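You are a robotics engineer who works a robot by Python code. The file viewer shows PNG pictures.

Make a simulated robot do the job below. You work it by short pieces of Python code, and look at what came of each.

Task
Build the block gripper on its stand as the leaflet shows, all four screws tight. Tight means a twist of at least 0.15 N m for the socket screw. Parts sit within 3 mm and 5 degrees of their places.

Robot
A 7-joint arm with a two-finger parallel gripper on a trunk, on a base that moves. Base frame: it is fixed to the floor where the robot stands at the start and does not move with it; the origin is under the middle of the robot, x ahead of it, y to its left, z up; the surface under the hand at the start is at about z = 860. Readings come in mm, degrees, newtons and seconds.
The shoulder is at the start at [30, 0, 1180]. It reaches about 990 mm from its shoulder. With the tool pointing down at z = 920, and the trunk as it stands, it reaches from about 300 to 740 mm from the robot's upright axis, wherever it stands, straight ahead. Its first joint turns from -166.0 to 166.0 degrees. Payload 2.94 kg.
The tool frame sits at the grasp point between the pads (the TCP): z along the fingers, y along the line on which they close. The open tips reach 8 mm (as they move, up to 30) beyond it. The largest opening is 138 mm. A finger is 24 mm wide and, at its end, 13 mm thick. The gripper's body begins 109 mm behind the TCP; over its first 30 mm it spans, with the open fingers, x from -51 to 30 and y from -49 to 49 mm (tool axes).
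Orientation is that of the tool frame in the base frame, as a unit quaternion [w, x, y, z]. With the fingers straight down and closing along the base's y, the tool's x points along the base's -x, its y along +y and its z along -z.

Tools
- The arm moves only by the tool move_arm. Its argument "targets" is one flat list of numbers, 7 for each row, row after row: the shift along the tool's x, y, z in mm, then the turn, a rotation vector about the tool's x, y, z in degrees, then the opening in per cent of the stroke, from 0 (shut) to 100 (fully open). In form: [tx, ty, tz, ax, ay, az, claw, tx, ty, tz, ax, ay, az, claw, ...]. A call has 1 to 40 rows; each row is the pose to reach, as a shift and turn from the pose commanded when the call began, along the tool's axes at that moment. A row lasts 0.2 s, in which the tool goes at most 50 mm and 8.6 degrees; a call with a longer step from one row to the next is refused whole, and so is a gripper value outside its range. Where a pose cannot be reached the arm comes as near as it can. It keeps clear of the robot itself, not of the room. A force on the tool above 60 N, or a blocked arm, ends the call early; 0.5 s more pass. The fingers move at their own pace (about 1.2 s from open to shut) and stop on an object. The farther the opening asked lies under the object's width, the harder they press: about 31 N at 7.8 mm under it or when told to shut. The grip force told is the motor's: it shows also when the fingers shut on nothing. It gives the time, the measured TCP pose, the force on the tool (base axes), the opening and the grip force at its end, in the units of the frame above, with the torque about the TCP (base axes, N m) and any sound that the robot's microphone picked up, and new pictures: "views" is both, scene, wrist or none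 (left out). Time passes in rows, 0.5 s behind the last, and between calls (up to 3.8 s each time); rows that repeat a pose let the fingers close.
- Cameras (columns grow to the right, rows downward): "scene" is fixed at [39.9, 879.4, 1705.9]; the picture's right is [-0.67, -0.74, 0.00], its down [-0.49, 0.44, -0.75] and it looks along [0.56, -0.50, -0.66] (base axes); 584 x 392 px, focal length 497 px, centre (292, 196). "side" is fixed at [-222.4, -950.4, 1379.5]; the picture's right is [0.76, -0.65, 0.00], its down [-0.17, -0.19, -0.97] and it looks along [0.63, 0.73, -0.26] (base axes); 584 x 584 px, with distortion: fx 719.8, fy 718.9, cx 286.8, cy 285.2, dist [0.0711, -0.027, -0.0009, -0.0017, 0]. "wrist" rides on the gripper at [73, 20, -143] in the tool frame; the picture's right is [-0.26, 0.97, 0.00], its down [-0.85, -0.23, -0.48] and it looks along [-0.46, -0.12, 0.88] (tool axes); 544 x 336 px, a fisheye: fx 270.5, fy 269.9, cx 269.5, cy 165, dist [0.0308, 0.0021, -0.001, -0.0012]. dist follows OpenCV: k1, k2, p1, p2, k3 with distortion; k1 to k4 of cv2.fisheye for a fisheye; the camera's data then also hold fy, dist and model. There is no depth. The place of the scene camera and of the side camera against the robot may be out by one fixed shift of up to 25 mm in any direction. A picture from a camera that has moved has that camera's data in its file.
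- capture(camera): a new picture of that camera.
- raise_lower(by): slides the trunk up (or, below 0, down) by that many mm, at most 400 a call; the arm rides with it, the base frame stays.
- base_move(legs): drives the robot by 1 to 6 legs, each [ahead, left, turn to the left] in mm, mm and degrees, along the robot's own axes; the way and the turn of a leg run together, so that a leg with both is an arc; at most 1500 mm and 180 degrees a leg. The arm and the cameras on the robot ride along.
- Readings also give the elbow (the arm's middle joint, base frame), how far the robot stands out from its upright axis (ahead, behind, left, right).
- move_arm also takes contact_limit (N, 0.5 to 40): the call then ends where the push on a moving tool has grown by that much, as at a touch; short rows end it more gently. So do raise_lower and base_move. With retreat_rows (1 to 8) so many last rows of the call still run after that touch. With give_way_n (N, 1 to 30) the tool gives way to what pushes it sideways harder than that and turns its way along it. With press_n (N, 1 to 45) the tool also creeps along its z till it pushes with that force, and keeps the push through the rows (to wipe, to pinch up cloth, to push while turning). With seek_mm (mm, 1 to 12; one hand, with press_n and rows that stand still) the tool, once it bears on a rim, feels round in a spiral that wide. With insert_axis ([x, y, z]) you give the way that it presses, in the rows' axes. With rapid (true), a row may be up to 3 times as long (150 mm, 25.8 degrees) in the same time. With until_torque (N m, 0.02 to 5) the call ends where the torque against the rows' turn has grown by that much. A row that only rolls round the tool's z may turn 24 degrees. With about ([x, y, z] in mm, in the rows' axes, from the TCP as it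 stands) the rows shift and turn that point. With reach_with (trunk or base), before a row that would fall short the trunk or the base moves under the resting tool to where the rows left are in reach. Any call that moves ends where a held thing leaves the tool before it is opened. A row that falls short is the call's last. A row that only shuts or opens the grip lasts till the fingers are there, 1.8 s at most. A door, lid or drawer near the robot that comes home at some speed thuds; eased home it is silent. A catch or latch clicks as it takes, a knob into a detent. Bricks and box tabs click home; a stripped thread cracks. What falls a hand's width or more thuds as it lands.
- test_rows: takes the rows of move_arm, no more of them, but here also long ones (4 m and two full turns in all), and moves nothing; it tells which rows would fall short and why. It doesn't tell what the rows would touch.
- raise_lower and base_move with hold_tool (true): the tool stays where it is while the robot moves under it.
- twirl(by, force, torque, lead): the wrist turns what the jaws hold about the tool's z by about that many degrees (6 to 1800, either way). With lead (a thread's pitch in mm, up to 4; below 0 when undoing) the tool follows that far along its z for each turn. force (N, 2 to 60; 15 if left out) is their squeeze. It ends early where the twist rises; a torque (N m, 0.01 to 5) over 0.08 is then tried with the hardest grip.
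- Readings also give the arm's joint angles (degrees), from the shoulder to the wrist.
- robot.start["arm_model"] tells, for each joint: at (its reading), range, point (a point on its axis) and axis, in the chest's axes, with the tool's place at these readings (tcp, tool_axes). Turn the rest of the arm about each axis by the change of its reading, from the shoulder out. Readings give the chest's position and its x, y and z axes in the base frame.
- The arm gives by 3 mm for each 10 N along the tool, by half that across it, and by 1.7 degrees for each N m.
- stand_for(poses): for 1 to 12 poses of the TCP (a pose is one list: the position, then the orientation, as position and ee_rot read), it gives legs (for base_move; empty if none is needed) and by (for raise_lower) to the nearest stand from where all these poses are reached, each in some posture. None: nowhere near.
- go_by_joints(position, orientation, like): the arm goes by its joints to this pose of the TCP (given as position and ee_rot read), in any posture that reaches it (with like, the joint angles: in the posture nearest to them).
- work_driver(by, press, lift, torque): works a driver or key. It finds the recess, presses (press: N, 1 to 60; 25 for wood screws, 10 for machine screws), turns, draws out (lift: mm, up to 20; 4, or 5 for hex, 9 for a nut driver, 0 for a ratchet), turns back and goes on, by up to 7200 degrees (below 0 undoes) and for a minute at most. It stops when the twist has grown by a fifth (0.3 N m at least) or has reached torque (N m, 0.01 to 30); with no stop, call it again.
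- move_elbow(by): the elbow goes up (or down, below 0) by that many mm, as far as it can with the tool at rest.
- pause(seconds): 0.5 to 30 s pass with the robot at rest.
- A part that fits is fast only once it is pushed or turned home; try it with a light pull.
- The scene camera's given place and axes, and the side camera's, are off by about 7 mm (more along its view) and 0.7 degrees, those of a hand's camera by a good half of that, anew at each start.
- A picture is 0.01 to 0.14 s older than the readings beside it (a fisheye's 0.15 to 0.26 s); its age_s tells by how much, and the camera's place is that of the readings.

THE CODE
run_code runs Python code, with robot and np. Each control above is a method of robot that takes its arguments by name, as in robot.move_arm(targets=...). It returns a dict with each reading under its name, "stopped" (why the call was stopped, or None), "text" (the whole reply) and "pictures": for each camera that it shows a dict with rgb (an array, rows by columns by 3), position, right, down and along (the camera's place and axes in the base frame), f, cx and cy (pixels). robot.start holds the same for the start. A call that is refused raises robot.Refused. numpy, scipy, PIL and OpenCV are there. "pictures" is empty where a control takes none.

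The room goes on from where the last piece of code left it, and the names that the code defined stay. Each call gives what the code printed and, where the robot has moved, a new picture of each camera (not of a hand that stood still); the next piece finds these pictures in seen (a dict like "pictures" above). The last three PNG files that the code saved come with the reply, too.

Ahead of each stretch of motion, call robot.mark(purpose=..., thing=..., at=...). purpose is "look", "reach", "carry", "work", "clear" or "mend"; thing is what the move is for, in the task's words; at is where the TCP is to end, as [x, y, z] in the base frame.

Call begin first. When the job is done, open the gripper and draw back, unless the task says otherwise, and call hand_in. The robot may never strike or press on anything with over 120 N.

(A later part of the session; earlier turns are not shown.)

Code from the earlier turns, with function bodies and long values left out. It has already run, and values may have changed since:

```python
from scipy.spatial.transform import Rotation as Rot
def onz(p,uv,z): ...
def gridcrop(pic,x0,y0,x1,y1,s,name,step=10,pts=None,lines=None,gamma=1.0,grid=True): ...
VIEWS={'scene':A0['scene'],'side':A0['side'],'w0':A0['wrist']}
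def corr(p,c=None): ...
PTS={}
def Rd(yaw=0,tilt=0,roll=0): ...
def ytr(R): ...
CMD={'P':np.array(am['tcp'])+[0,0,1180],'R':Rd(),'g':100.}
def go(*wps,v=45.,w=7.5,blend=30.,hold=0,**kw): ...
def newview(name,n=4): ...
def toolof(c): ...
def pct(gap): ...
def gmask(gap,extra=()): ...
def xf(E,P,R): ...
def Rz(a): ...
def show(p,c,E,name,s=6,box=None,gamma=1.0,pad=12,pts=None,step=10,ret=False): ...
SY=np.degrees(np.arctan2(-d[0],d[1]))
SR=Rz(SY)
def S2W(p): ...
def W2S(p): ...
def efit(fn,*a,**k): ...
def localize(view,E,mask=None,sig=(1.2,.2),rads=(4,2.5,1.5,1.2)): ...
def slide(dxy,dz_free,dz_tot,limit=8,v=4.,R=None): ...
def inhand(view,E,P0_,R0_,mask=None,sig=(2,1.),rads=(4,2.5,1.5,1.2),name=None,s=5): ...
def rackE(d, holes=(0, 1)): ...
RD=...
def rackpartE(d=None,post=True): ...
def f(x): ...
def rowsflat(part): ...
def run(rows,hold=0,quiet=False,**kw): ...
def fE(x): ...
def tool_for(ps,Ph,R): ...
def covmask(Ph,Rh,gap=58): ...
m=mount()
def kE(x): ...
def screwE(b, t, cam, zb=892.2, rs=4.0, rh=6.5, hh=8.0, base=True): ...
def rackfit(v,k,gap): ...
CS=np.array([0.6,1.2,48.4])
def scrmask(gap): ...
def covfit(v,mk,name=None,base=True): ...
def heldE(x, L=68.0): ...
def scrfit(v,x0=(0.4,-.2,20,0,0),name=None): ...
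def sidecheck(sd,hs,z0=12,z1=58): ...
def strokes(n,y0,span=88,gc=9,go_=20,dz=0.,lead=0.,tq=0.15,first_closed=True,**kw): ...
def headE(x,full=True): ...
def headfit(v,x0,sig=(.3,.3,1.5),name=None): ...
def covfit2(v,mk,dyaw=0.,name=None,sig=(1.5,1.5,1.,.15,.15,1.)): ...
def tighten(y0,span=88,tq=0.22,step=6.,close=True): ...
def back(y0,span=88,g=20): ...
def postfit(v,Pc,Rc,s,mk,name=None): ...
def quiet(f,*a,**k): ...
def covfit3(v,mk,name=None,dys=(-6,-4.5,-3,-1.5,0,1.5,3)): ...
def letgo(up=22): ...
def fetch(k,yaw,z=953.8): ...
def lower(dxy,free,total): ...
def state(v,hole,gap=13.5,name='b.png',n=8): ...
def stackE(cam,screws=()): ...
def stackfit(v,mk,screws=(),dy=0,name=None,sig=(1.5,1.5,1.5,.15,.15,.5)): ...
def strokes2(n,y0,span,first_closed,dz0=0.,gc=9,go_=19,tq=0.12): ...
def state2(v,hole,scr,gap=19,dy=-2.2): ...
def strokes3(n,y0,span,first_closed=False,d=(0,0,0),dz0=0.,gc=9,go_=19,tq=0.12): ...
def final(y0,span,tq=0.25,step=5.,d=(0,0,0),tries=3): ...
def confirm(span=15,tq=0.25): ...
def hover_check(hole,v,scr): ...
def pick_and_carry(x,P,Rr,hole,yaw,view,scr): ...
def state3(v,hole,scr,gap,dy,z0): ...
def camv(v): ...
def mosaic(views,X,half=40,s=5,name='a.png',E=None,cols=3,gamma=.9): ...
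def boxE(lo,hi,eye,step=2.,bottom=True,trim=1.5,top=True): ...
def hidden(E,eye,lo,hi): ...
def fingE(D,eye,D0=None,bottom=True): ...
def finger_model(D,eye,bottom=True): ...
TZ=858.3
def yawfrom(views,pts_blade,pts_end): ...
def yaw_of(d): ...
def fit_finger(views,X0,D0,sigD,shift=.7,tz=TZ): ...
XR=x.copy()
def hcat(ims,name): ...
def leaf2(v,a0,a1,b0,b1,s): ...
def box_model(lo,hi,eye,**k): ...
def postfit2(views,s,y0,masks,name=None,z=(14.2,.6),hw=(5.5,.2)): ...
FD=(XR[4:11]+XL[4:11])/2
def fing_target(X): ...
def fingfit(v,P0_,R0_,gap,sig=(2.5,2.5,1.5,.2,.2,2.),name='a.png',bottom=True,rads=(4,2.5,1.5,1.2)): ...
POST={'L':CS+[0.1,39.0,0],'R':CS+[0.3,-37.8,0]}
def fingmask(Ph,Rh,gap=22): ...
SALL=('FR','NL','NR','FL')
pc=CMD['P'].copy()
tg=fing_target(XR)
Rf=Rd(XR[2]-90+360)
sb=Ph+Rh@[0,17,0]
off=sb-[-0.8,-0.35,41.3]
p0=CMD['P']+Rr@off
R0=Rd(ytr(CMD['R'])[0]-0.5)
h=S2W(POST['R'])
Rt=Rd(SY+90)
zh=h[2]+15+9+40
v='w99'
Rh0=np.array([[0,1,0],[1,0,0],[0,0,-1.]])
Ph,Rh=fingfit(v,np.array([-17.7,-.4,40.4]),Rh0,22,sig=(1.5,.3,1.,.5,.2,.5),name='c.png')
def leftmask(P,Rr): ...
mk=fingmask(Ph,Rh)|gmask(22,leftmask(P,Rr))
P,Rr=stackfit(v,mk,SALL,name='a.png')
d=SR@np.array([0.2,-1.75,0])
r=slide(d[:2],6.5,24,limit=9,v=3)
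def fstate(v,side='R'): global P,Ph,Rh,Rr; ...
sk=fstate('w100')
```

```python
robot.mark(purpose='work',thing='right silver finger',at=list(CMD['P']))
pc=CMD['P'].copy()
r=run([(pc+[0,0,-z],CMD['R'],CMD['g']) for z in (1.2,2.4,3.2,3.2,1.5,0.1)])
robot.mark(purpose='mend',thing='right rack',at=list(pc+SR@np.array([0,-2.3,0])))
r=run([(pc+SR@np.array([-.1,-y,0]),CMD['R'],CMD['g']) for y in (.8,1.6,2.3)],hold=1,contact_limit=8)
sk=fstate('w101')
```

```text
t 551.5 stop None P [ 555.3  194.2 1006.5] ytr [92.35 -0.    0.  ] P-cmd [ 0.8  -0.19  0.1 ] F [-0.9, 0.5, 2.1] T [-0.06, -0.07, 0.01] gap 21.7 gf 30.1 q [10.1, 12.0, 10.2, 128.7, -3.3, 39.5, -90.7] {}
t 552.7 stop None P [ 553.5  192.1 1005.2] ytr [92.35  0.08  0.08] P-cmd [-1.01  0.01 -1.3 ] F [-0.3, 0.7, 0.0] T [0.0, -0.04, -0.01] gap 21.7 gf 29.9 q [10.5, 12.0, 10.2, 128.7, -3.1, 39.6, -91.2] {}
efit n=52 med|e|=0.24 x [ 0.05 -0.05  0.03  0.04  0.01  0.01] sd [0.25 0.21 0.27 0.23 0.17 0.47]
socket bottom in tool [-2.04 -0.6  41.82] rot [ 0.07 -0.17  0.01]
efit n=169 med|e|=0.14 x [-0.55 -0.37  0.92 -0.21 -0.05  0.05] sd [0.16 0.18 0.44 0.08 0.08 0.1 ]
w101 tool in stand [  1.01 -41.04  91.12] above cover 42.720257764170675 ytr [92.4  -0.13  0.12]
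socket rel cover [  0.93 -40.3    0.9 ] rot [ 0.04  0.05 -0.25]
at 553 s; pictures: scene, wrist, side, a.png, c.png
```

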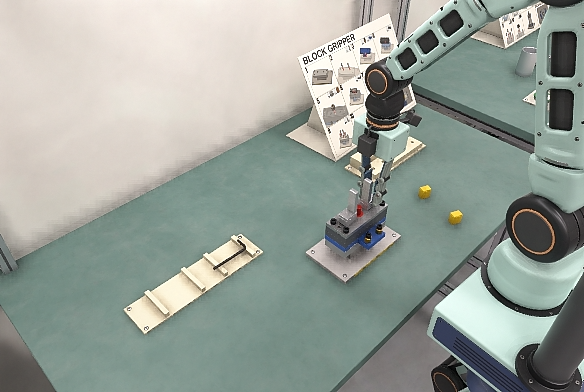

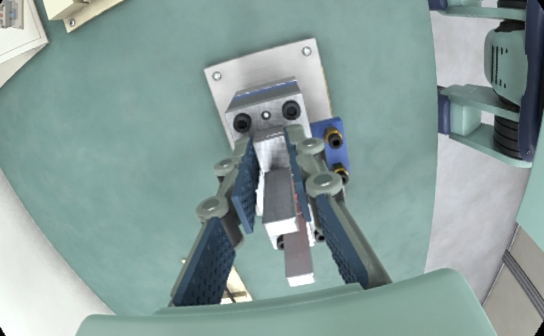

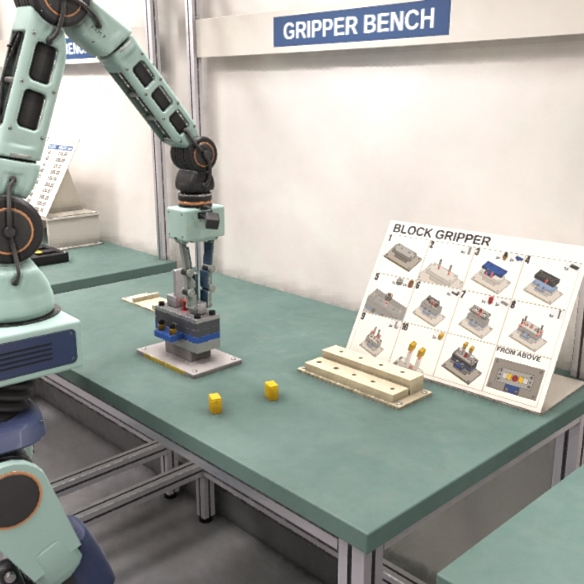

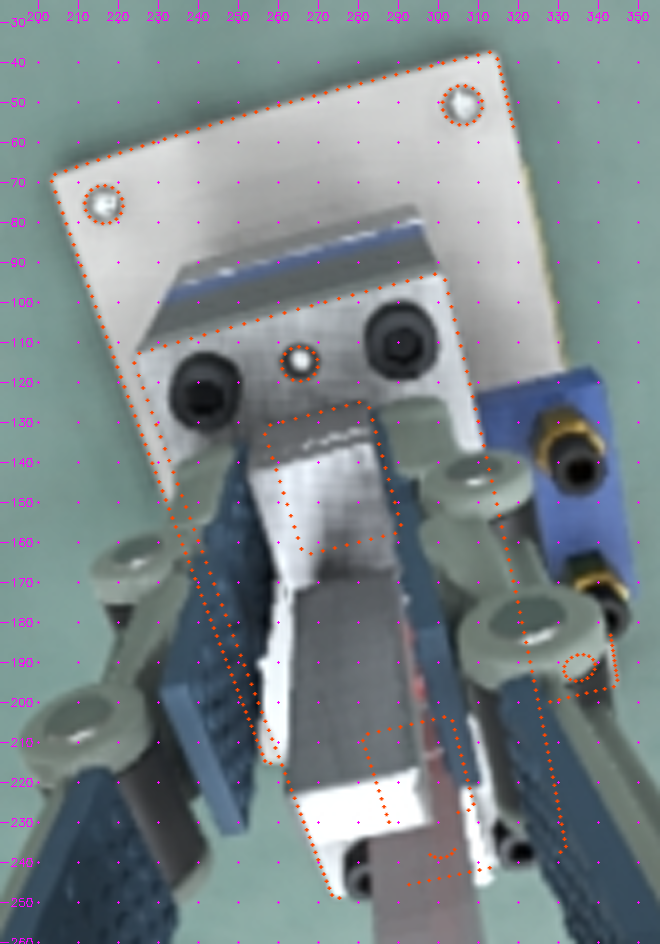

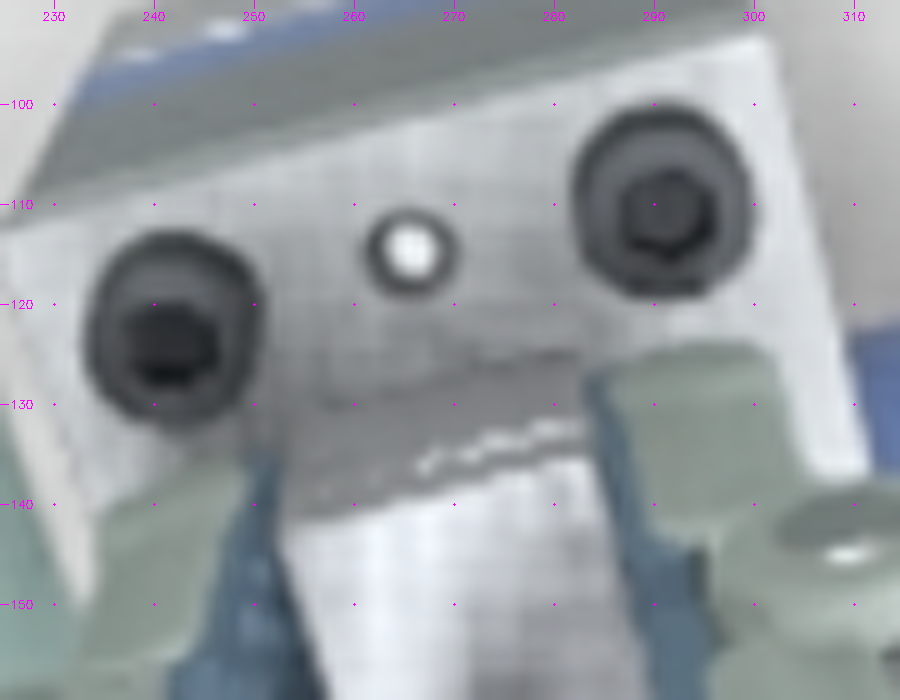

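```python
pc=CMD['P'].copy()
robot.mark(purpose='work',thing='right silver finger',at=list(pc))
r=run([(pc+[0,0,z],CMD['R'],CMD['g']) for z in (1.2,2.4)],hold=2); print(r.get('mean force'))
mosaic(['w60','w64','w71','w76','w82','w86','w98','w97','w55'],PTS['pad1']-[0,0,12],half=24,s=8,name='a.png')
mosaic(['w60','w64','w71','w76','w85','w93','w80','w97','w55'],PTS['pad2']-[0,0,12],half=24,s=8,name='b.png')
```

```text
t 553.6 stop None P [ 554.2  192.5 1007.6] ytr [92.35  0.    0.16] P-cmd [-0.31  0.41 -1.3 ] F [-1.2, 1.8, -4.8] T [-0.09, -0.06, 0.01] gap 21.7 gf 30.3 q [10.3, 11.8, 10.1, 128.8, -3.3, 39.7, -91.0] {'mean force': [-0.33, 0.43, -4.65]}
[-0.33, 0.43, -4.65]
at 554 s; pictures: scene, wrist, side, a.png, b.png
```

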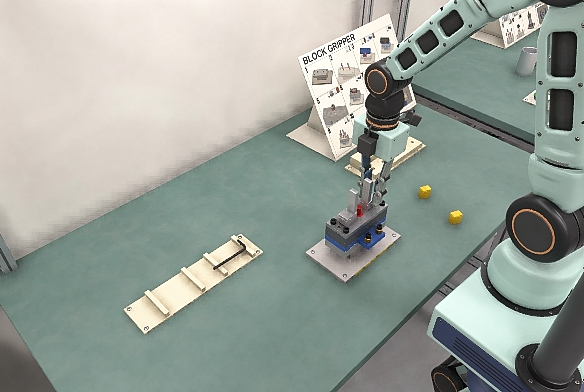

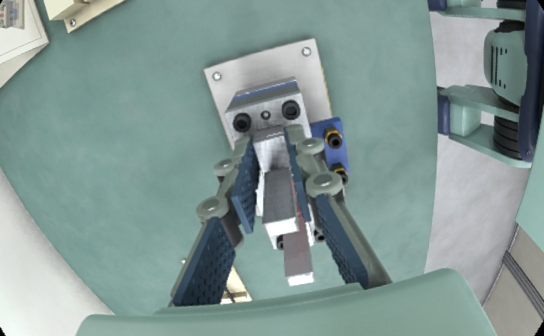

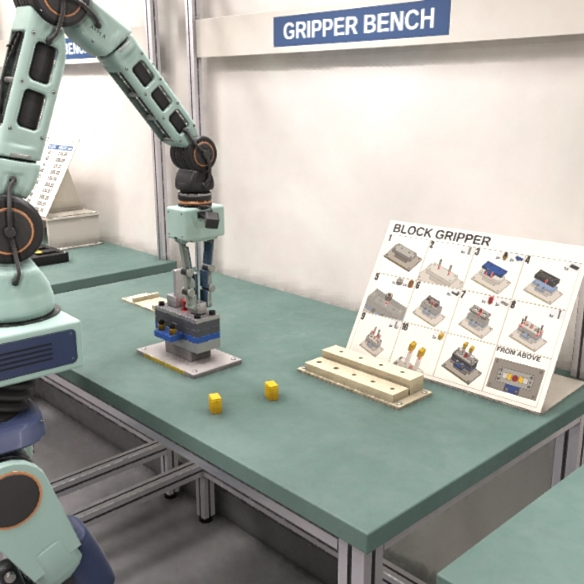

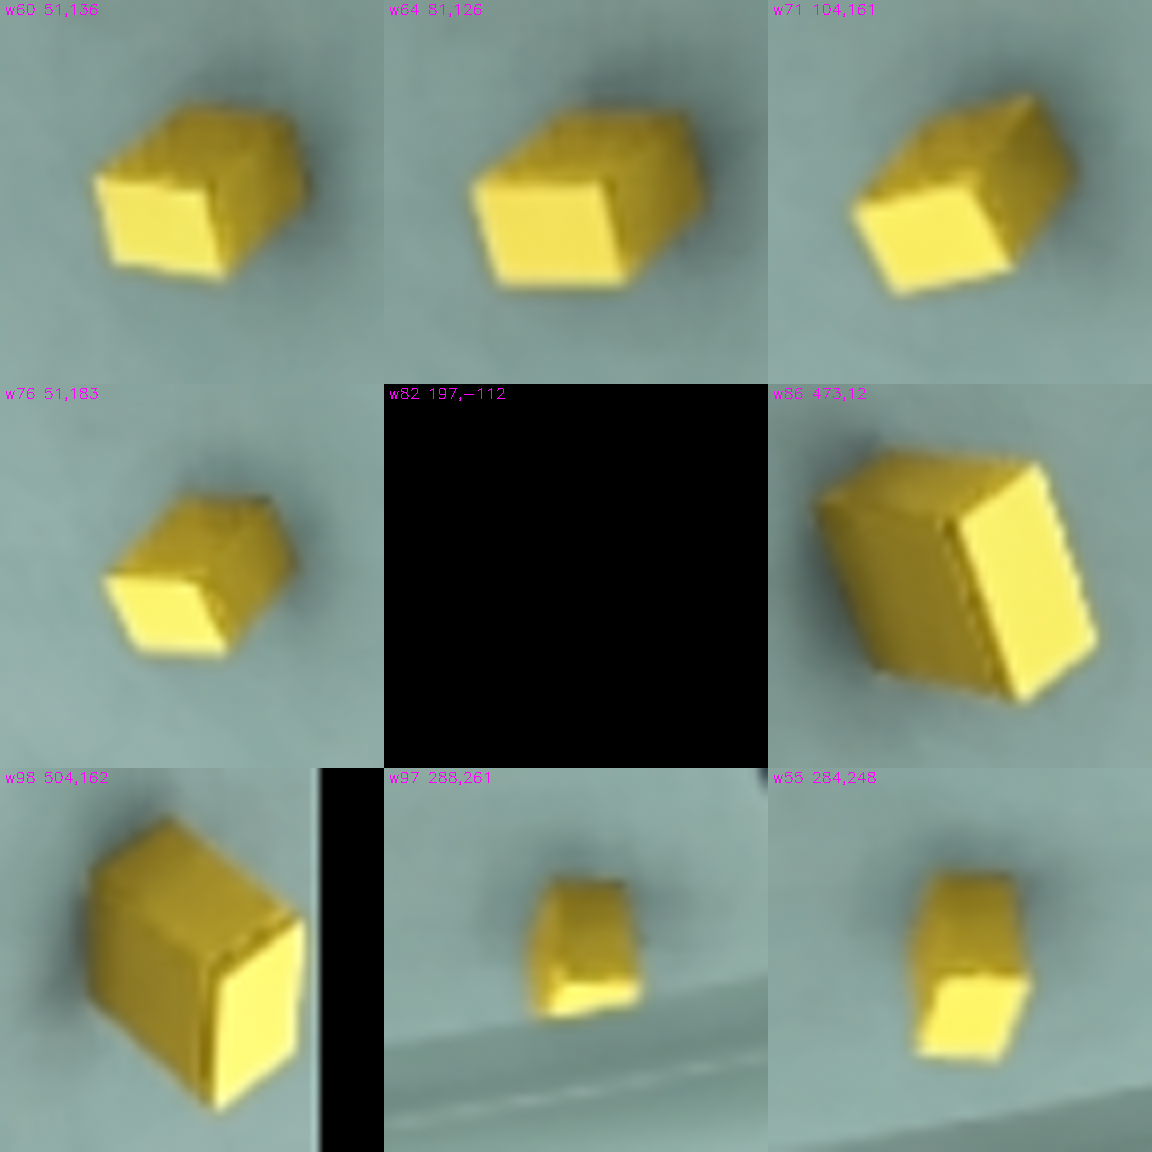

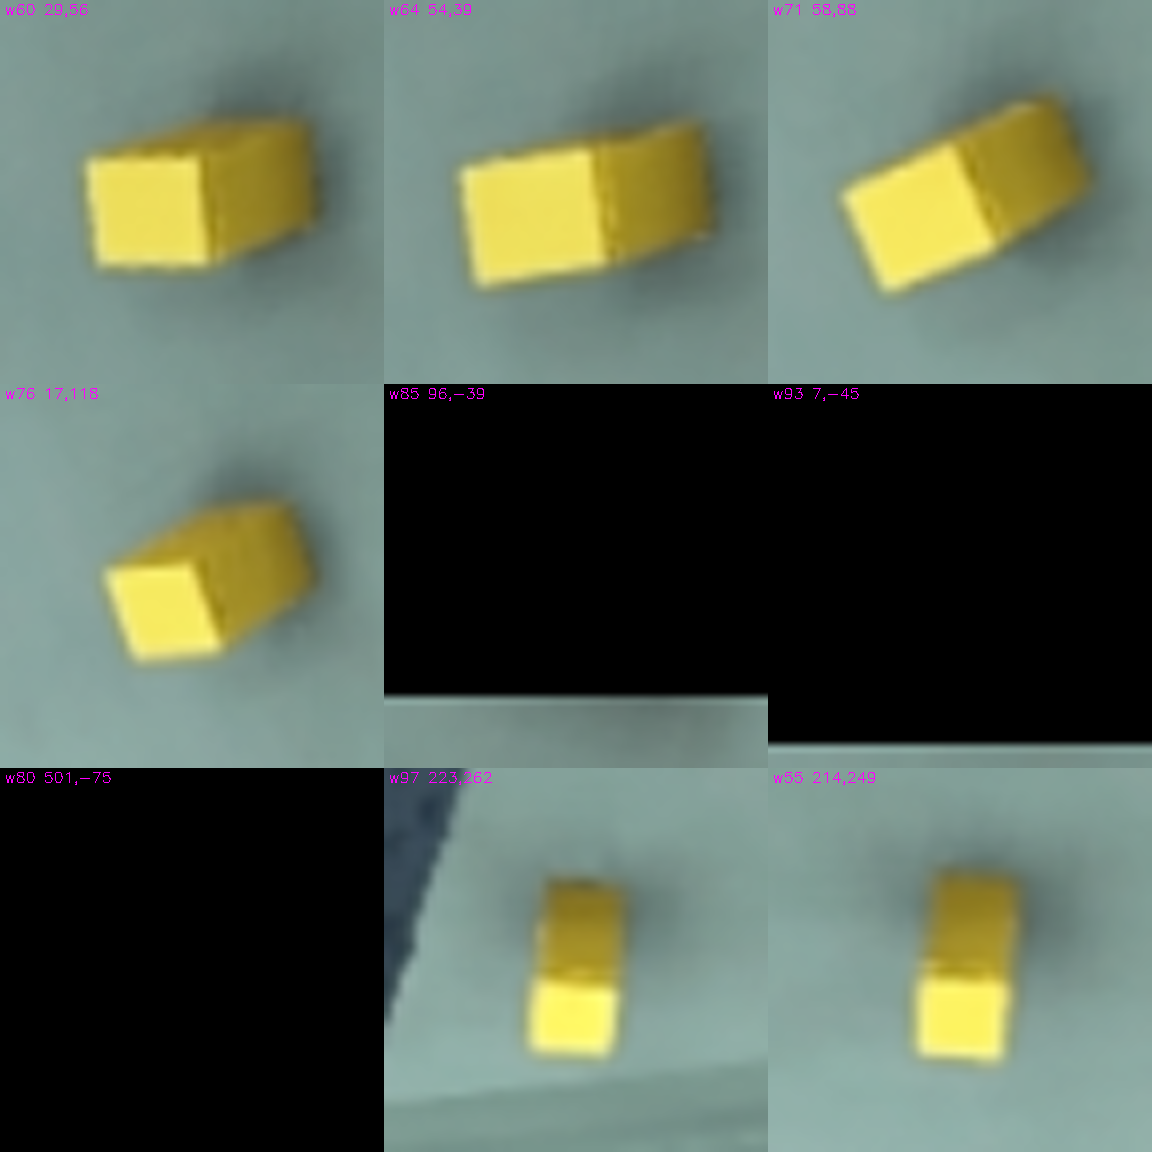

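```python
c=camv('w64')
a=onz(c,np.array([[81+(472-384)/8,126+183/8],[81+(603-384)/8,126+182/8],[81+(625-384)/8,126+285/8],[81+(498-384)/8,126+287/8]])-.5,887); 
b=onz(c,np.array([[54+(460-384)/8,39+170/8],[54+(592-384)/8,39+148/8],[54+(608-384)/8,39+265/8],[54+(477-384)/8,39+287/8]])-.5,887)
def pad0(a):
    d=(a[1]-a[0]+a[2]-a[3])/2; e=(a[3]-a[0]+a[2]-a[1])/2; print(a.mean(0),np.linalg.norm(d),np.linalg.norm(e)); return np.r_[a.mean(0)[:2],np.degrees(np.arctan2(d[1],d[0]))]
def fit_pad(views,X0,D0=(13,8.8,29)):
    cams=[camv(v) for v in views]; R=Rz(X0[2]); o=np.array([X0[0],X0[1],TZ])
    fs=[box_model([-D0[0],-D0[1],0],D0,R.T@(c['position']-o),step=1.5) for c in cams]
    def fn(x): return [(VIEWS[v],c,xf(f([-x[3],-x[4],0],x[3:6]),np.array([x[0]+x[6+2*i],x[1]+x[7+2*i],TZ]),Rz(x[2])),None) for i,(v,c,f) in enumerate(zip(views,cams,fs))]
    x=efit(fn,np.r_[X0,D0,np.zeros(2*len(views))],np.r_[2,2,4,1,1,2,np.full(2*len(views),.8)],(3,2,1.5,1.2)); return x,fn
X1,f1=fit_pad(['w60','w64','w71','w76','w86','w55'],pad0(a)); hcat([show(p,c,E,None,s=8,ret=True,pad=5) for p,c,E,_ in f1(X1)],'a.png')
X2,f2=fit_pad(['w60','w64','w71','w76','w97','w55'],pad0(b)); hcat([show(p,c,E,None,s=8,ret=True,pad=5) for p,c,E,_ in f2(X2)],'b.png')
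```

```text
[553.13 -32.96 887.  ] 24.504512532680522 17.220546571996426
efit n=727 med|e|=0.14 x [552.95 -34.33  71.32  12.1    8.13  27.52  -0.52  -0.28   0.55  -0.05   0.09   0.01  -0.12   0.67  -0.14  -0.6    0.1    0.03] sd [0.33 0.34 0.41 0.07 0.06 0.16 0.34 0.37 0.34 0.36 0.34 0.37 0.34 0.39 0.35 0.4  0.34 0.41]
[446.33 -11.42 887.  ] 24.6702481149554 16.379883801849584
efit n=711 med|e|=0.12 x [445.45 -12.83  70.66  12.26   8.14  27.63  -0.32   0.05   0.62   0.28   0.08   0.37   0.33   1.13  -0.65  -1.62  -0.19  -0.43] sd [0.33 0.39 0.29 0.11 0.04 0.22 0.34 0.37 0.34 0.37 0.34 0.37 0.34 0.39 0.36 0.43 0.35 0.4 ]
at 554 s; pictures: a.png, b.png
```

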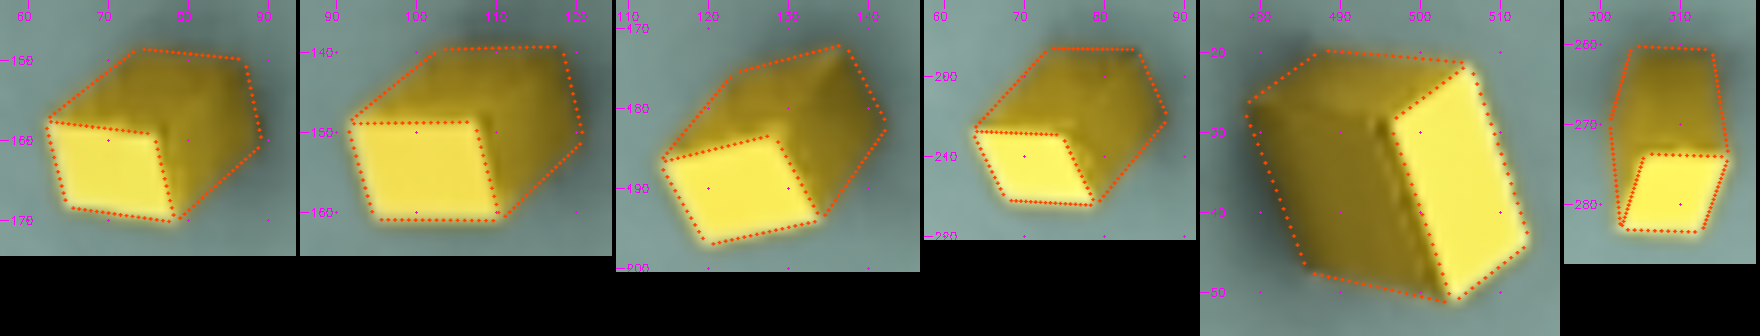

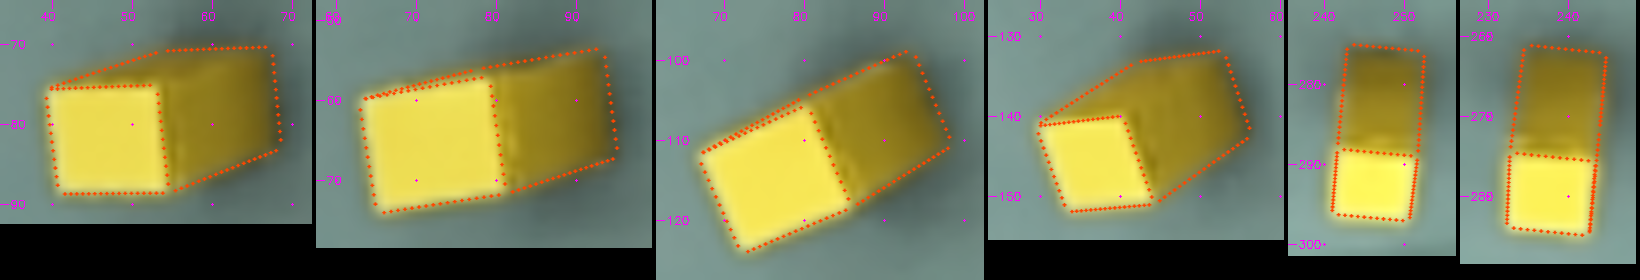

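```python
PD=(X1[3:6]+X2[3:6])/2
p0=pc+[0,0,0.1]; R0=CMD['R'].copy()
robot.mark(purpose='clear',thing='right silver finger',at=list(p0+[0,-5,85]))
r=run([(p0,R0,CMD['g']),(p0,R0,pct(26)),(p0+[0,0,.5],R0,pct(33)),(p0+[0,0,4],R0,pct(37)),(p0+[0,0,16],R0,pct(40)),(p0+[0,0,40],R0,pct(42)),(p0+[0,-2,66],R0,pct(42)),(p0+[0,-6,80],R0,pct(42)),(p0+[0,-8,85],R0,pct(42))],hold=2)
v='w102'; newview(v,10)
FP={'L':(CS+[-0.2,22,1.1],0.),'R':(CS+[0.7,-23.3,1.0],180.)}
def both_mask(P,Rr,gap,extra=()):
    ex=list(extra)
    for o,y in FP.values():
        for pts in ([[x,y_,z] for x in(-11.5,11.5) for y_ in(-5.5,29) for z in(0,22)],[[x,y_,z] for x in(-9.5,9.5) for y_ in(-5.5,5.5) for z in(20,79)]):
            ex.append((S2W(o)+np.array(pts)@(SR@Rz(y)).T-P)@Rr)
    return gmask(gap,ex)
P,Rr=toolof(corr(VIEWS[v])); P,Rr=stackfit(v,both_mask(P,Rr,42),SALL,name='a.png')
def bladefit(v,k,mk,name=None,sig=(1.,1.,.3,.6,.4,.6)):
    P,Rr=VIEWS[v]['tool']; o,y=FP[k]; P0_=Rr.T@(S2W(o)-P); R0_=Rr.T@SR@Rz(y); eye=R0_.T@(m['position']-P0_)
    E=finger_model(FD,eye,False)(FD)
    o2,y2=FP['L' if k=='R' else 'R']; Es=E[:,:3]@Rz(y).T+o; e_s=W2S(VIEWS[v]['cam']['position'])
    hid=hidden(np.hstack([Es,Es]),e_s,o2+[-10,-6,0],o2+[10,6,79])|hidden(np.hstack([Es,Es]),e_s,CS+[-8,-8,0],CS+[8,8,19]); E=E[~hid]
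    Pb,Rb=inhand(v,E,P0_,R0_,mk,list(sig),(3,2,1.5,1.2),name=name,s=7)
    top=W2S(P+Rr@(Pb+Rb@[0,0,FD[2]]))-CS; base=W2S(P+Rr@Pb)-CS
    print(k,'blade top rel cover',top,'base',base,'rot',np.degrees(Rot.from_matrix(SR.T@Rr@Rb@Rz(y)).as_rotvec())); return top
tR=bladefit(v,'R',gmask(42),'b.png'); tL=bladefit(v,'L',gmask(42),'c.png')
```

```text
t 556.1 stop None P [ 552.6  184.3 1091.5] ytr [92.43  0.24  0.08] P-cmd [-1.91  0.21 -0.1 ] F [0.1, 0.3, 0.0] T [0.0, -0.01, 0.02] gap 41.1 gf 0.1 q [12.0, 2.6, 9.8, 123.1, -0.2, 54.4, -95.2] {'mean force': [0.21, 0.09, 0.15]}
efit n=269 med|e|=0.14 x [-0.24 -0.73  0.7  -0.34  0.16  0.03] sd [0.22 0.31 0.49 0.09 0.07 0.07]
w102 tool in stand [ -0.83 -48.75 177.13] above cover 128.72699094328752 ytr [92.51  0.04  0.18]
efit n=130 med|e|=0.18 x [-0.07  0.18  0.   -0.52  0.05 -0.27] sd [0.27 0.16 0.29 0.18 0.24 0.36]
R blade top rel cover [  1.23 -23.16  79.12] base [  0.52 -23.23   1.  ] rot [-0.05  0.52  0.27]
efit n=98 med|e|=0.21 x [-1.97 -0.02 -0.1  -0.15  0.36  0.29] sd [0.51 0.22 0.29 0.23 0.35 0.49]
L blade top rel cover [ 0.03 24.46 79.33] base [-0.17 23.97  1.21] rot [-0.36  0.15 -0.29]
at 556 s; pictures: scene, wrist, side, a.png, b.png, c.png
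```

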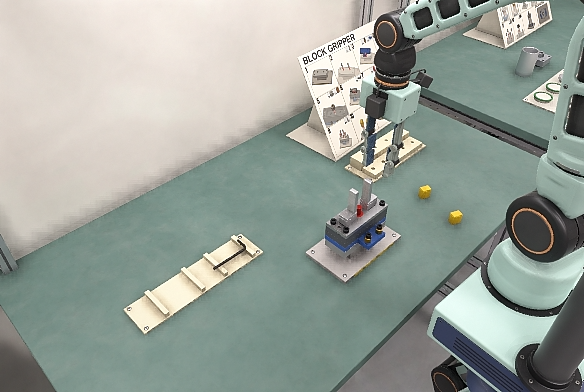

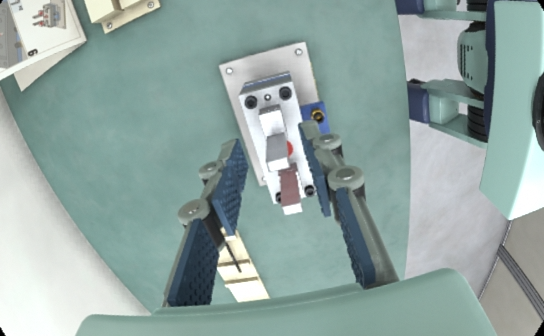

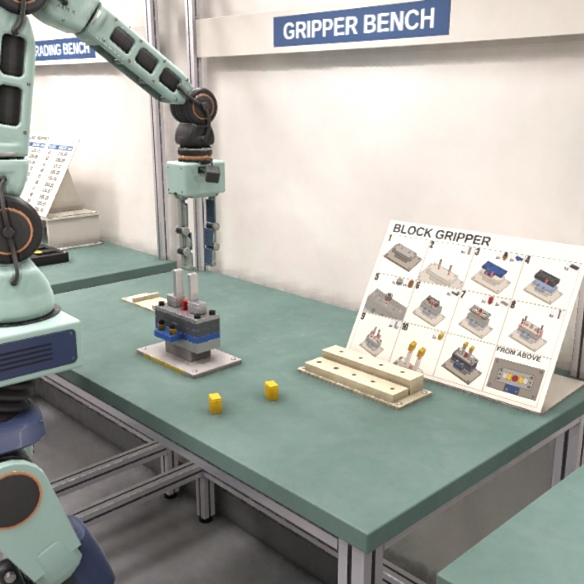

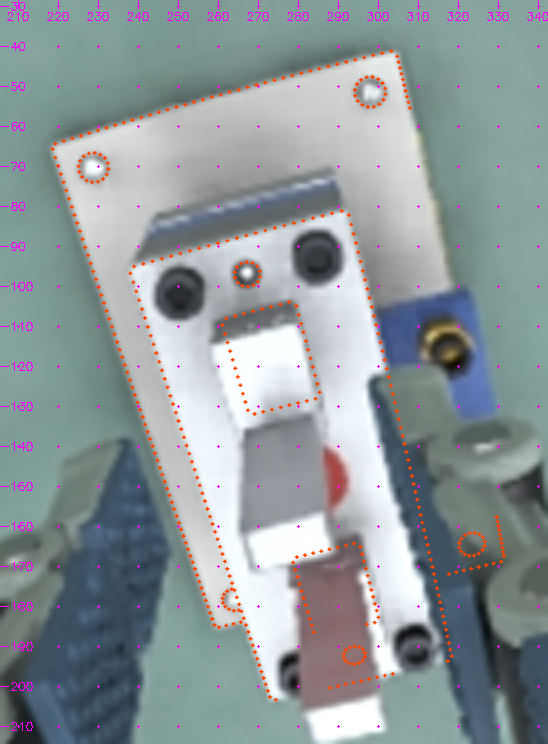

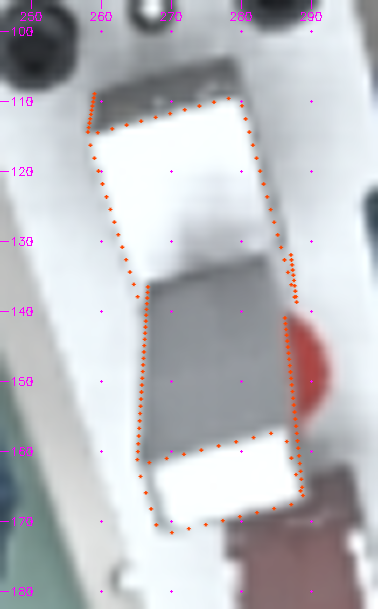

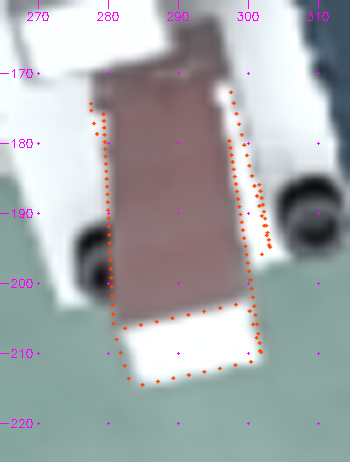

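```python
CMD['P']=(CMD['P']+2*P)/3
def pad_reach(X,first):
    tg=np.array([X[0],X[1],TZ+38.6]); R=Rd(X[2]-90)
    robot.mark(purpose='reach',thing='yellow pad',at=list(tg))
    p=CMD['P']; d=tg-p; d[2]=0; d/=np.linalg.norm(d); y=ytr(CMD['R'])[0]
    return go((p+first,Rd(y+(X[2]-90-y)*.2),pct(40)),([*(tg-25*d)[:2],985],Rd(y+(X[2]-90-y)*.85),pct(40)),([tg[0],tg[1],940],R,pct(40)),(tg,R,pct(40)),blend=30,hold=3,v=35,w=8.3)
def padfit(v,P0_,R0_,gap,sig,name='c.png',rads=(4,2.5,1.5,1.2),mask=True):
    E=box_model([-PD[0],-PD[1],0],PD,R0_.T@(m['position']-P0_),step=1.2)([-PD[0],-PD[1],0],PD)
    Pp,Rp=inhand(v,E,P0_,R0_,gmask(gap) if mask else None,list(sig),rads,name=name,s=12)
    print('pad bottom in tool',Pp,'rot',np.degrees(Rot.from_matrix(Rp@np.array([[0,1,0],[1,0,0],[0,0,-1.]]).T).as_rotvec())); return Pp,Rp
r=pad_reach(X1,np.array([0,-45,2.]))
v='w103'; newview(v,8); P,Rr=toolof(corr(VIEWS[v])); print(P)
Pp,Rp=padfit(v,Rr.T@(np.array([X1[0],X1[1],TZ])-P),Rr.T@Rz(X1[2]),40,(2.5,2.5,.8,.15,.15,2.))
```

```text
t 560.2 stop None P [553.3 -33.  895.4] ytr [-19.    -0.11  -0.02] P-cmd [ 0.35  1.33 -1.5 ] F [0.0, 0.2, -0.1] T [0.01, 0.02, 0.0] gap 40.0 gf 0.0 q [24.2, 34.5, -10.6, 117.5, 12.3, 29.0, -25.5] {'mean force': [0.25, 0.09, -0.3]}
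[553.58 -35.66 895.17]
efit n=142 med|e|=0.19 x [-0.78  0.13  1.2   0.11 -0.06  1.85] sd [0.23 0.09 0.5  0.14 0.14 0.51]
pad bottom in tool [ 0.25  1.1  38.06] rot [ 0.22 -0.05  1.63]
at 560 s; pictures: scene, wrist, side, c.png
```

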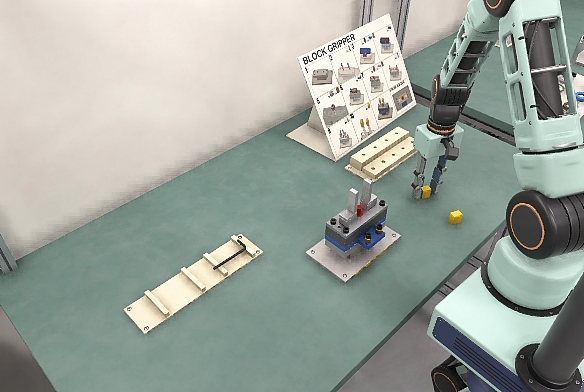

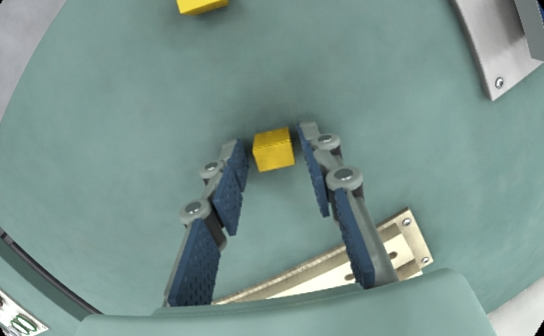

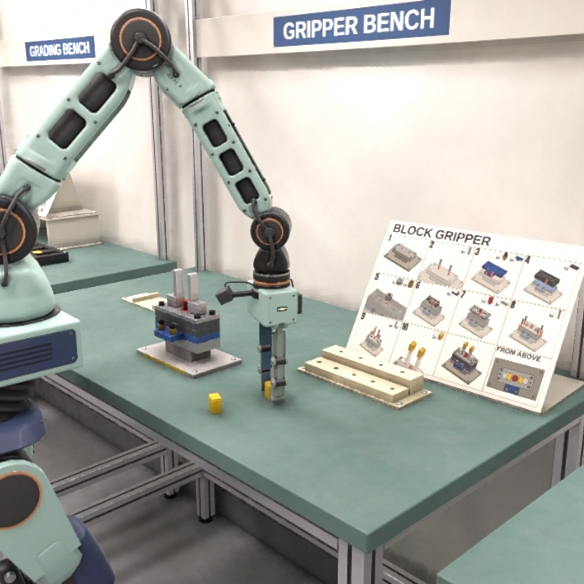

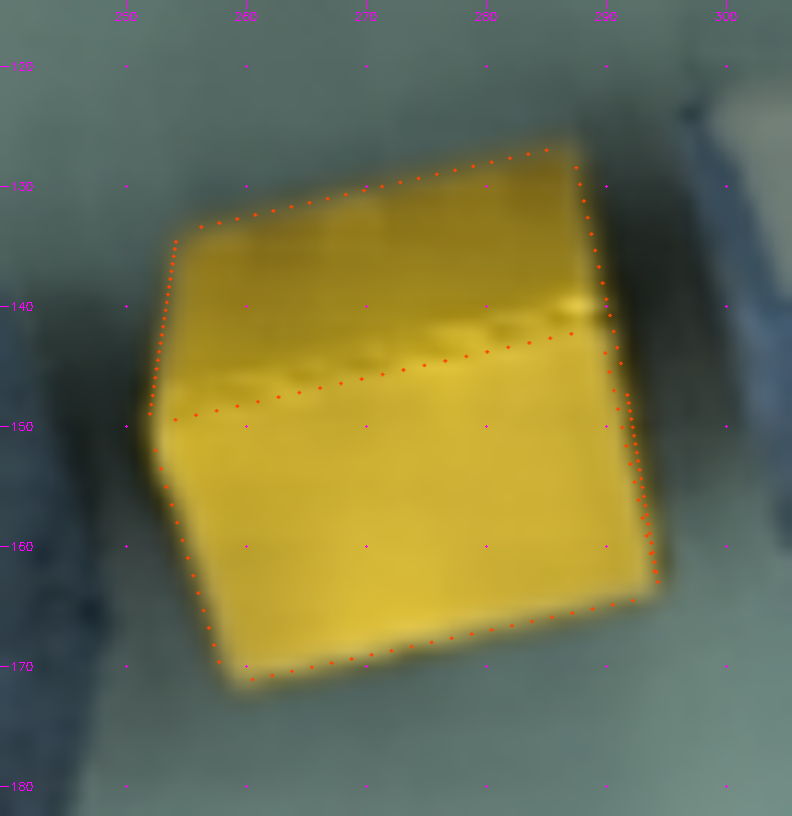

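```python
def pad_take(Pp,Rp,Rr,top,view):
    off=Pp-[0,-.35,38.4]; off[:2]*=.8; rz=np.degrees(Rot.from_matrix(Rp@Rh0.T).as_rotvec())[2]
    p0=CMD['P']+Rr@off; R0=Rd(ytr(CMD['R'])[0]-.8*rz)
    r=run([(p0,R0,pct(36)),(p0,R0,pct(31)),(p0,R0,pct(26)),(p0,R0,pct(21)),(p0,R0,pct(18))],hold=2)
    assert 21<r['finger_gap']<27
    h=S2W(CS+top); Rt=Rd(SY-90); y=ytr(R0)[0]
    robot.mark(purpose='carry',thing='yellow pad',at=[h[0],h[1],h[2]-24.5+38.4])
    d=h-p0; d[2]=0; d/=np.linalg.norm(d); zh=h[2]+9+38.4
    r=go((p0+6*d+[0,0,70],Rd(y-8),None),([*(h-125*d)[:2],zh+12],Rd(-70),None),([h[0],h[1],zh+14],Rt,None),([h[0],h[1],zh],Rt,None),blend=25,hold=3,v=36)
    newview(view,10)
def padmask(Pp,Rp): return [np.array([[x,y,z] for x in(-12.7,12.7) for y in(-8.6,8.6) for z in(0,28)])@Rp.T+Pp]
pad_take(Pp,Rp,Rr,tR,'w104'); v='w104'
Pp,Rp=padfit(v,np.array([0,-.35,38.3]),Rh0,24.4,(1.,.2,.5,.5,.2,.5),rads=(3,2,1.5,1.2))
FP={'L':(CS+[-0.2,23.8,1.1],0.),'R':(CS+[0.6,-23.2,1.0],180.)}
P,Rr=toolof(corr(VIEWS[v])); P,Rr=stackfit(v,both_mask(P,Rr,24.4,padmask(Pp,Rp)),SALL,name='a.png')
tL2=bladefit(v,'L',gmask(24.4,padmask(Pp,Rp)),'b.png')
pb=W2S(P+Rr@Pp)-CS; print('pad bottom rel cover',pb,'rel right blade top',pb-tR,'yaw',np.degrees(Rot.from_matrix(SR.T@Rr@Rp).as_rotvec()))
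```

```text
t 562.2 stop None P [552.3 -32.8 895.9] ytr [-20.28  -0.11  -0.02] P-cmd [-0.83  0.37 -1.34] F [-0.1, 0.1, 0.1] T [0.01, 0.01, 0.0] gap 24.8 gf 26.7 q [23.9, 34.4, -10.9, 117.8, 12.7, 28.9, -24.4] {'mean force': [0.17, -0.15, 0.01]}
t 565.5 stop None P [ 553.9  212.  1088.3] ytr [-87.24  -0.08   0.24] P-cmd [-0.57  1.2  -0.27] F [0.5, -0.2, -0.1] T [0.02, 0.0, 0.02] gap 24.8 gf 26.6 q [-15.5, 3.0, -13.9, 123.3, 0.9, 53.7, 87.8] {'mean force': [0.02, 0.07, -0.45]}
efit n=45 med|e|=0.08 x [-0.59  0.   -0.09  0.01 -0.03 -0.02] sd [0.21 0.2  0.44 0.49 0.18 0.44]
pad bottom in tool [-0.59 -0.35 38.21] rot [ 0.01 -0.03 -0.02]
efit n=240 med|e|=0.18 x [ 0.29  0.89  1.23 -0.28 -0.11 -0.05] sd [0.21 0.38 0.49 0.11 0.07 0.08]
w104 tool in stand [  2.34 -20.81 175.04] above cover 126.6368824865485 ytr [-87.42   0.16   0.34]
efit n=131 med|e|=0.25 x [-0.79 -0.47  0.01  0.4  -0.28 -0.02] sd [0.18 0.19 0.3  0.23 0.18 0.38]
L blade top rel cover [-0.12 23.39 79.21] base [-0.67 23.01  1.09] rot [-0.28  0.4   0.02]
pad bottom rel cover [  1.61 -22.71  88.43] rel right blade top [0.38 0.46 9.3 ] yaw [-0.19 -0.33 -0.04]
at 566 s; pictures: scene, wrist, side, c.png, a.png, b.png
```

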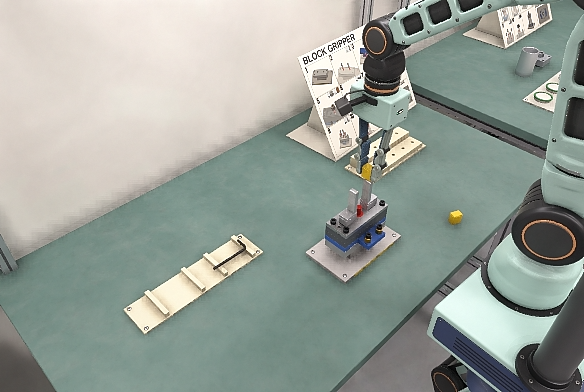

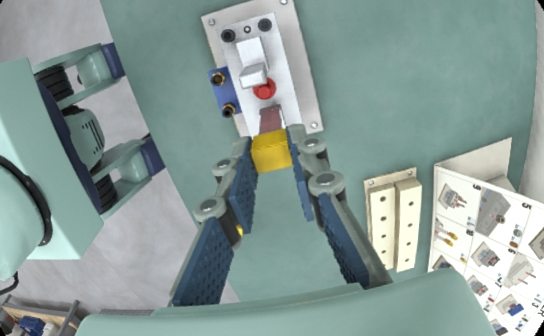

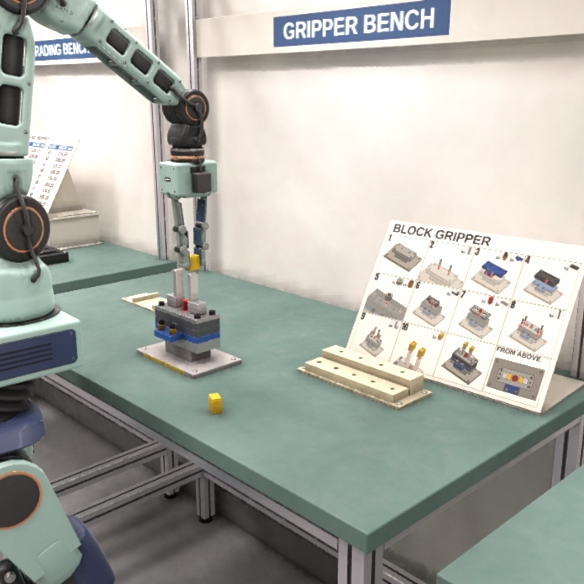

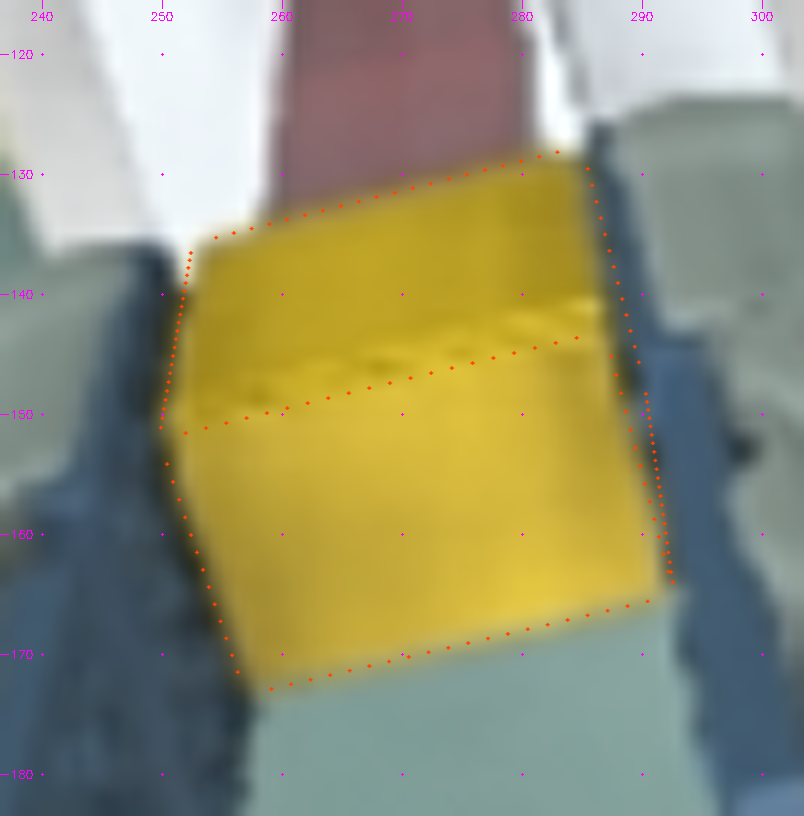

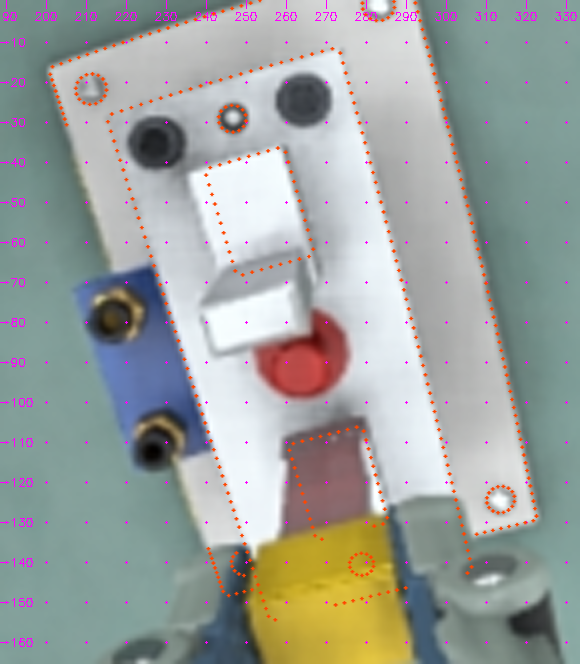

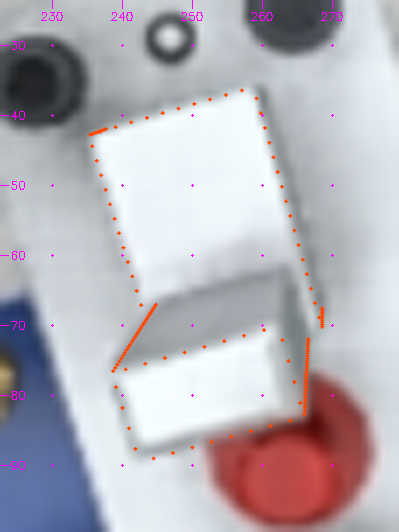

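```python
tR2=bladefit(v,'R',gmask(24.4,padmask(Pp,Rp)),'b.png',sig=(.4,1.,.2,.3,.2,.3))
e=pb-np.array([(tR[0]+2*tR2[0])/3,tR[1],tR[2]]); print('error',e)
d=SR@np.array([-.7*e[0],-.7*e[1],0])
r=slide(d[:2],8,36,limit=10,v=3)
v='w105'; newview(v,8)
Pp,Rp=padfit(v,Pp,Rp,24.4,(1.,.2,.5,.5,.2,.5),rads=(3,2,1.5,1.2))
P,Rr=toolof(corr(VIEWS[v])); P,Rr=stackfit(v,both_mask(P,Rr,24.4,padmask(Pp,Rp)),SALL,name='a.png')
pb=W2S(P+Rr@Pp)-CS; print('pad bottom rel cover',pb,'rel right blade top',pb-tR)
```

```text
efit n=46 med|e|=0.13 x [-0.18  0.27 -0.    0.03  0.02  0.02] sd [0.36 0.2  0.2  0.22 0.2  0.3 ]
R blade top rel cover [  0.91 -23.4   79.13] base [  0.87 -23.38   1.01] rot [ 0.02  0.03 -0.02]
error [0.59 0.46 9.3 ]
t 567.1 stop stopped in row 5: the force on the tool changed by as much as was asked; the commanded pose now lies on the row's line, as far along as the tool got P [ 554.5  211.4 1079.2] ytr [-87.25   0.08   0.08] P-cmd [0.43 0.94 0.  ] F [-1.4, -0.4, 1.4] T [0.0, 0.03, 0.02] gap 24.8 gf 26.6 q [-15.4, 3.7, -13.9, 123.9, 1.2, 52.4, 87.6] {}
efit n=46 med|e|=0.10 x [ 0.02  0.   -0.05 -0.   -0.04  0.  ] sd [0.21 0.2  0.44 0.49 0.18 0.44]
pad bottom in tool [-0.58 -0.35 38.16] rot [ 0.01 -0.07 -0.02]
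efit n=233 med|e|=0.17 x [ 1.42  0.47  1.7  -0.22 -0.13  0.03] sd [0.2  0.32 0.46 0.1  0.07 0.08]
w105 tool in stand [  2.46 -20.68 167.1 ] above cover 118.70105326969971 ytr [-87.33   0.31   0.3 ]
pad bottom rel cover [  1.71 -22.66  80.54] rel right blade top [0.48 0.5  1.42]
at 567 s; pictures: scene, wrist, side, b.png, c.png, a.png
```

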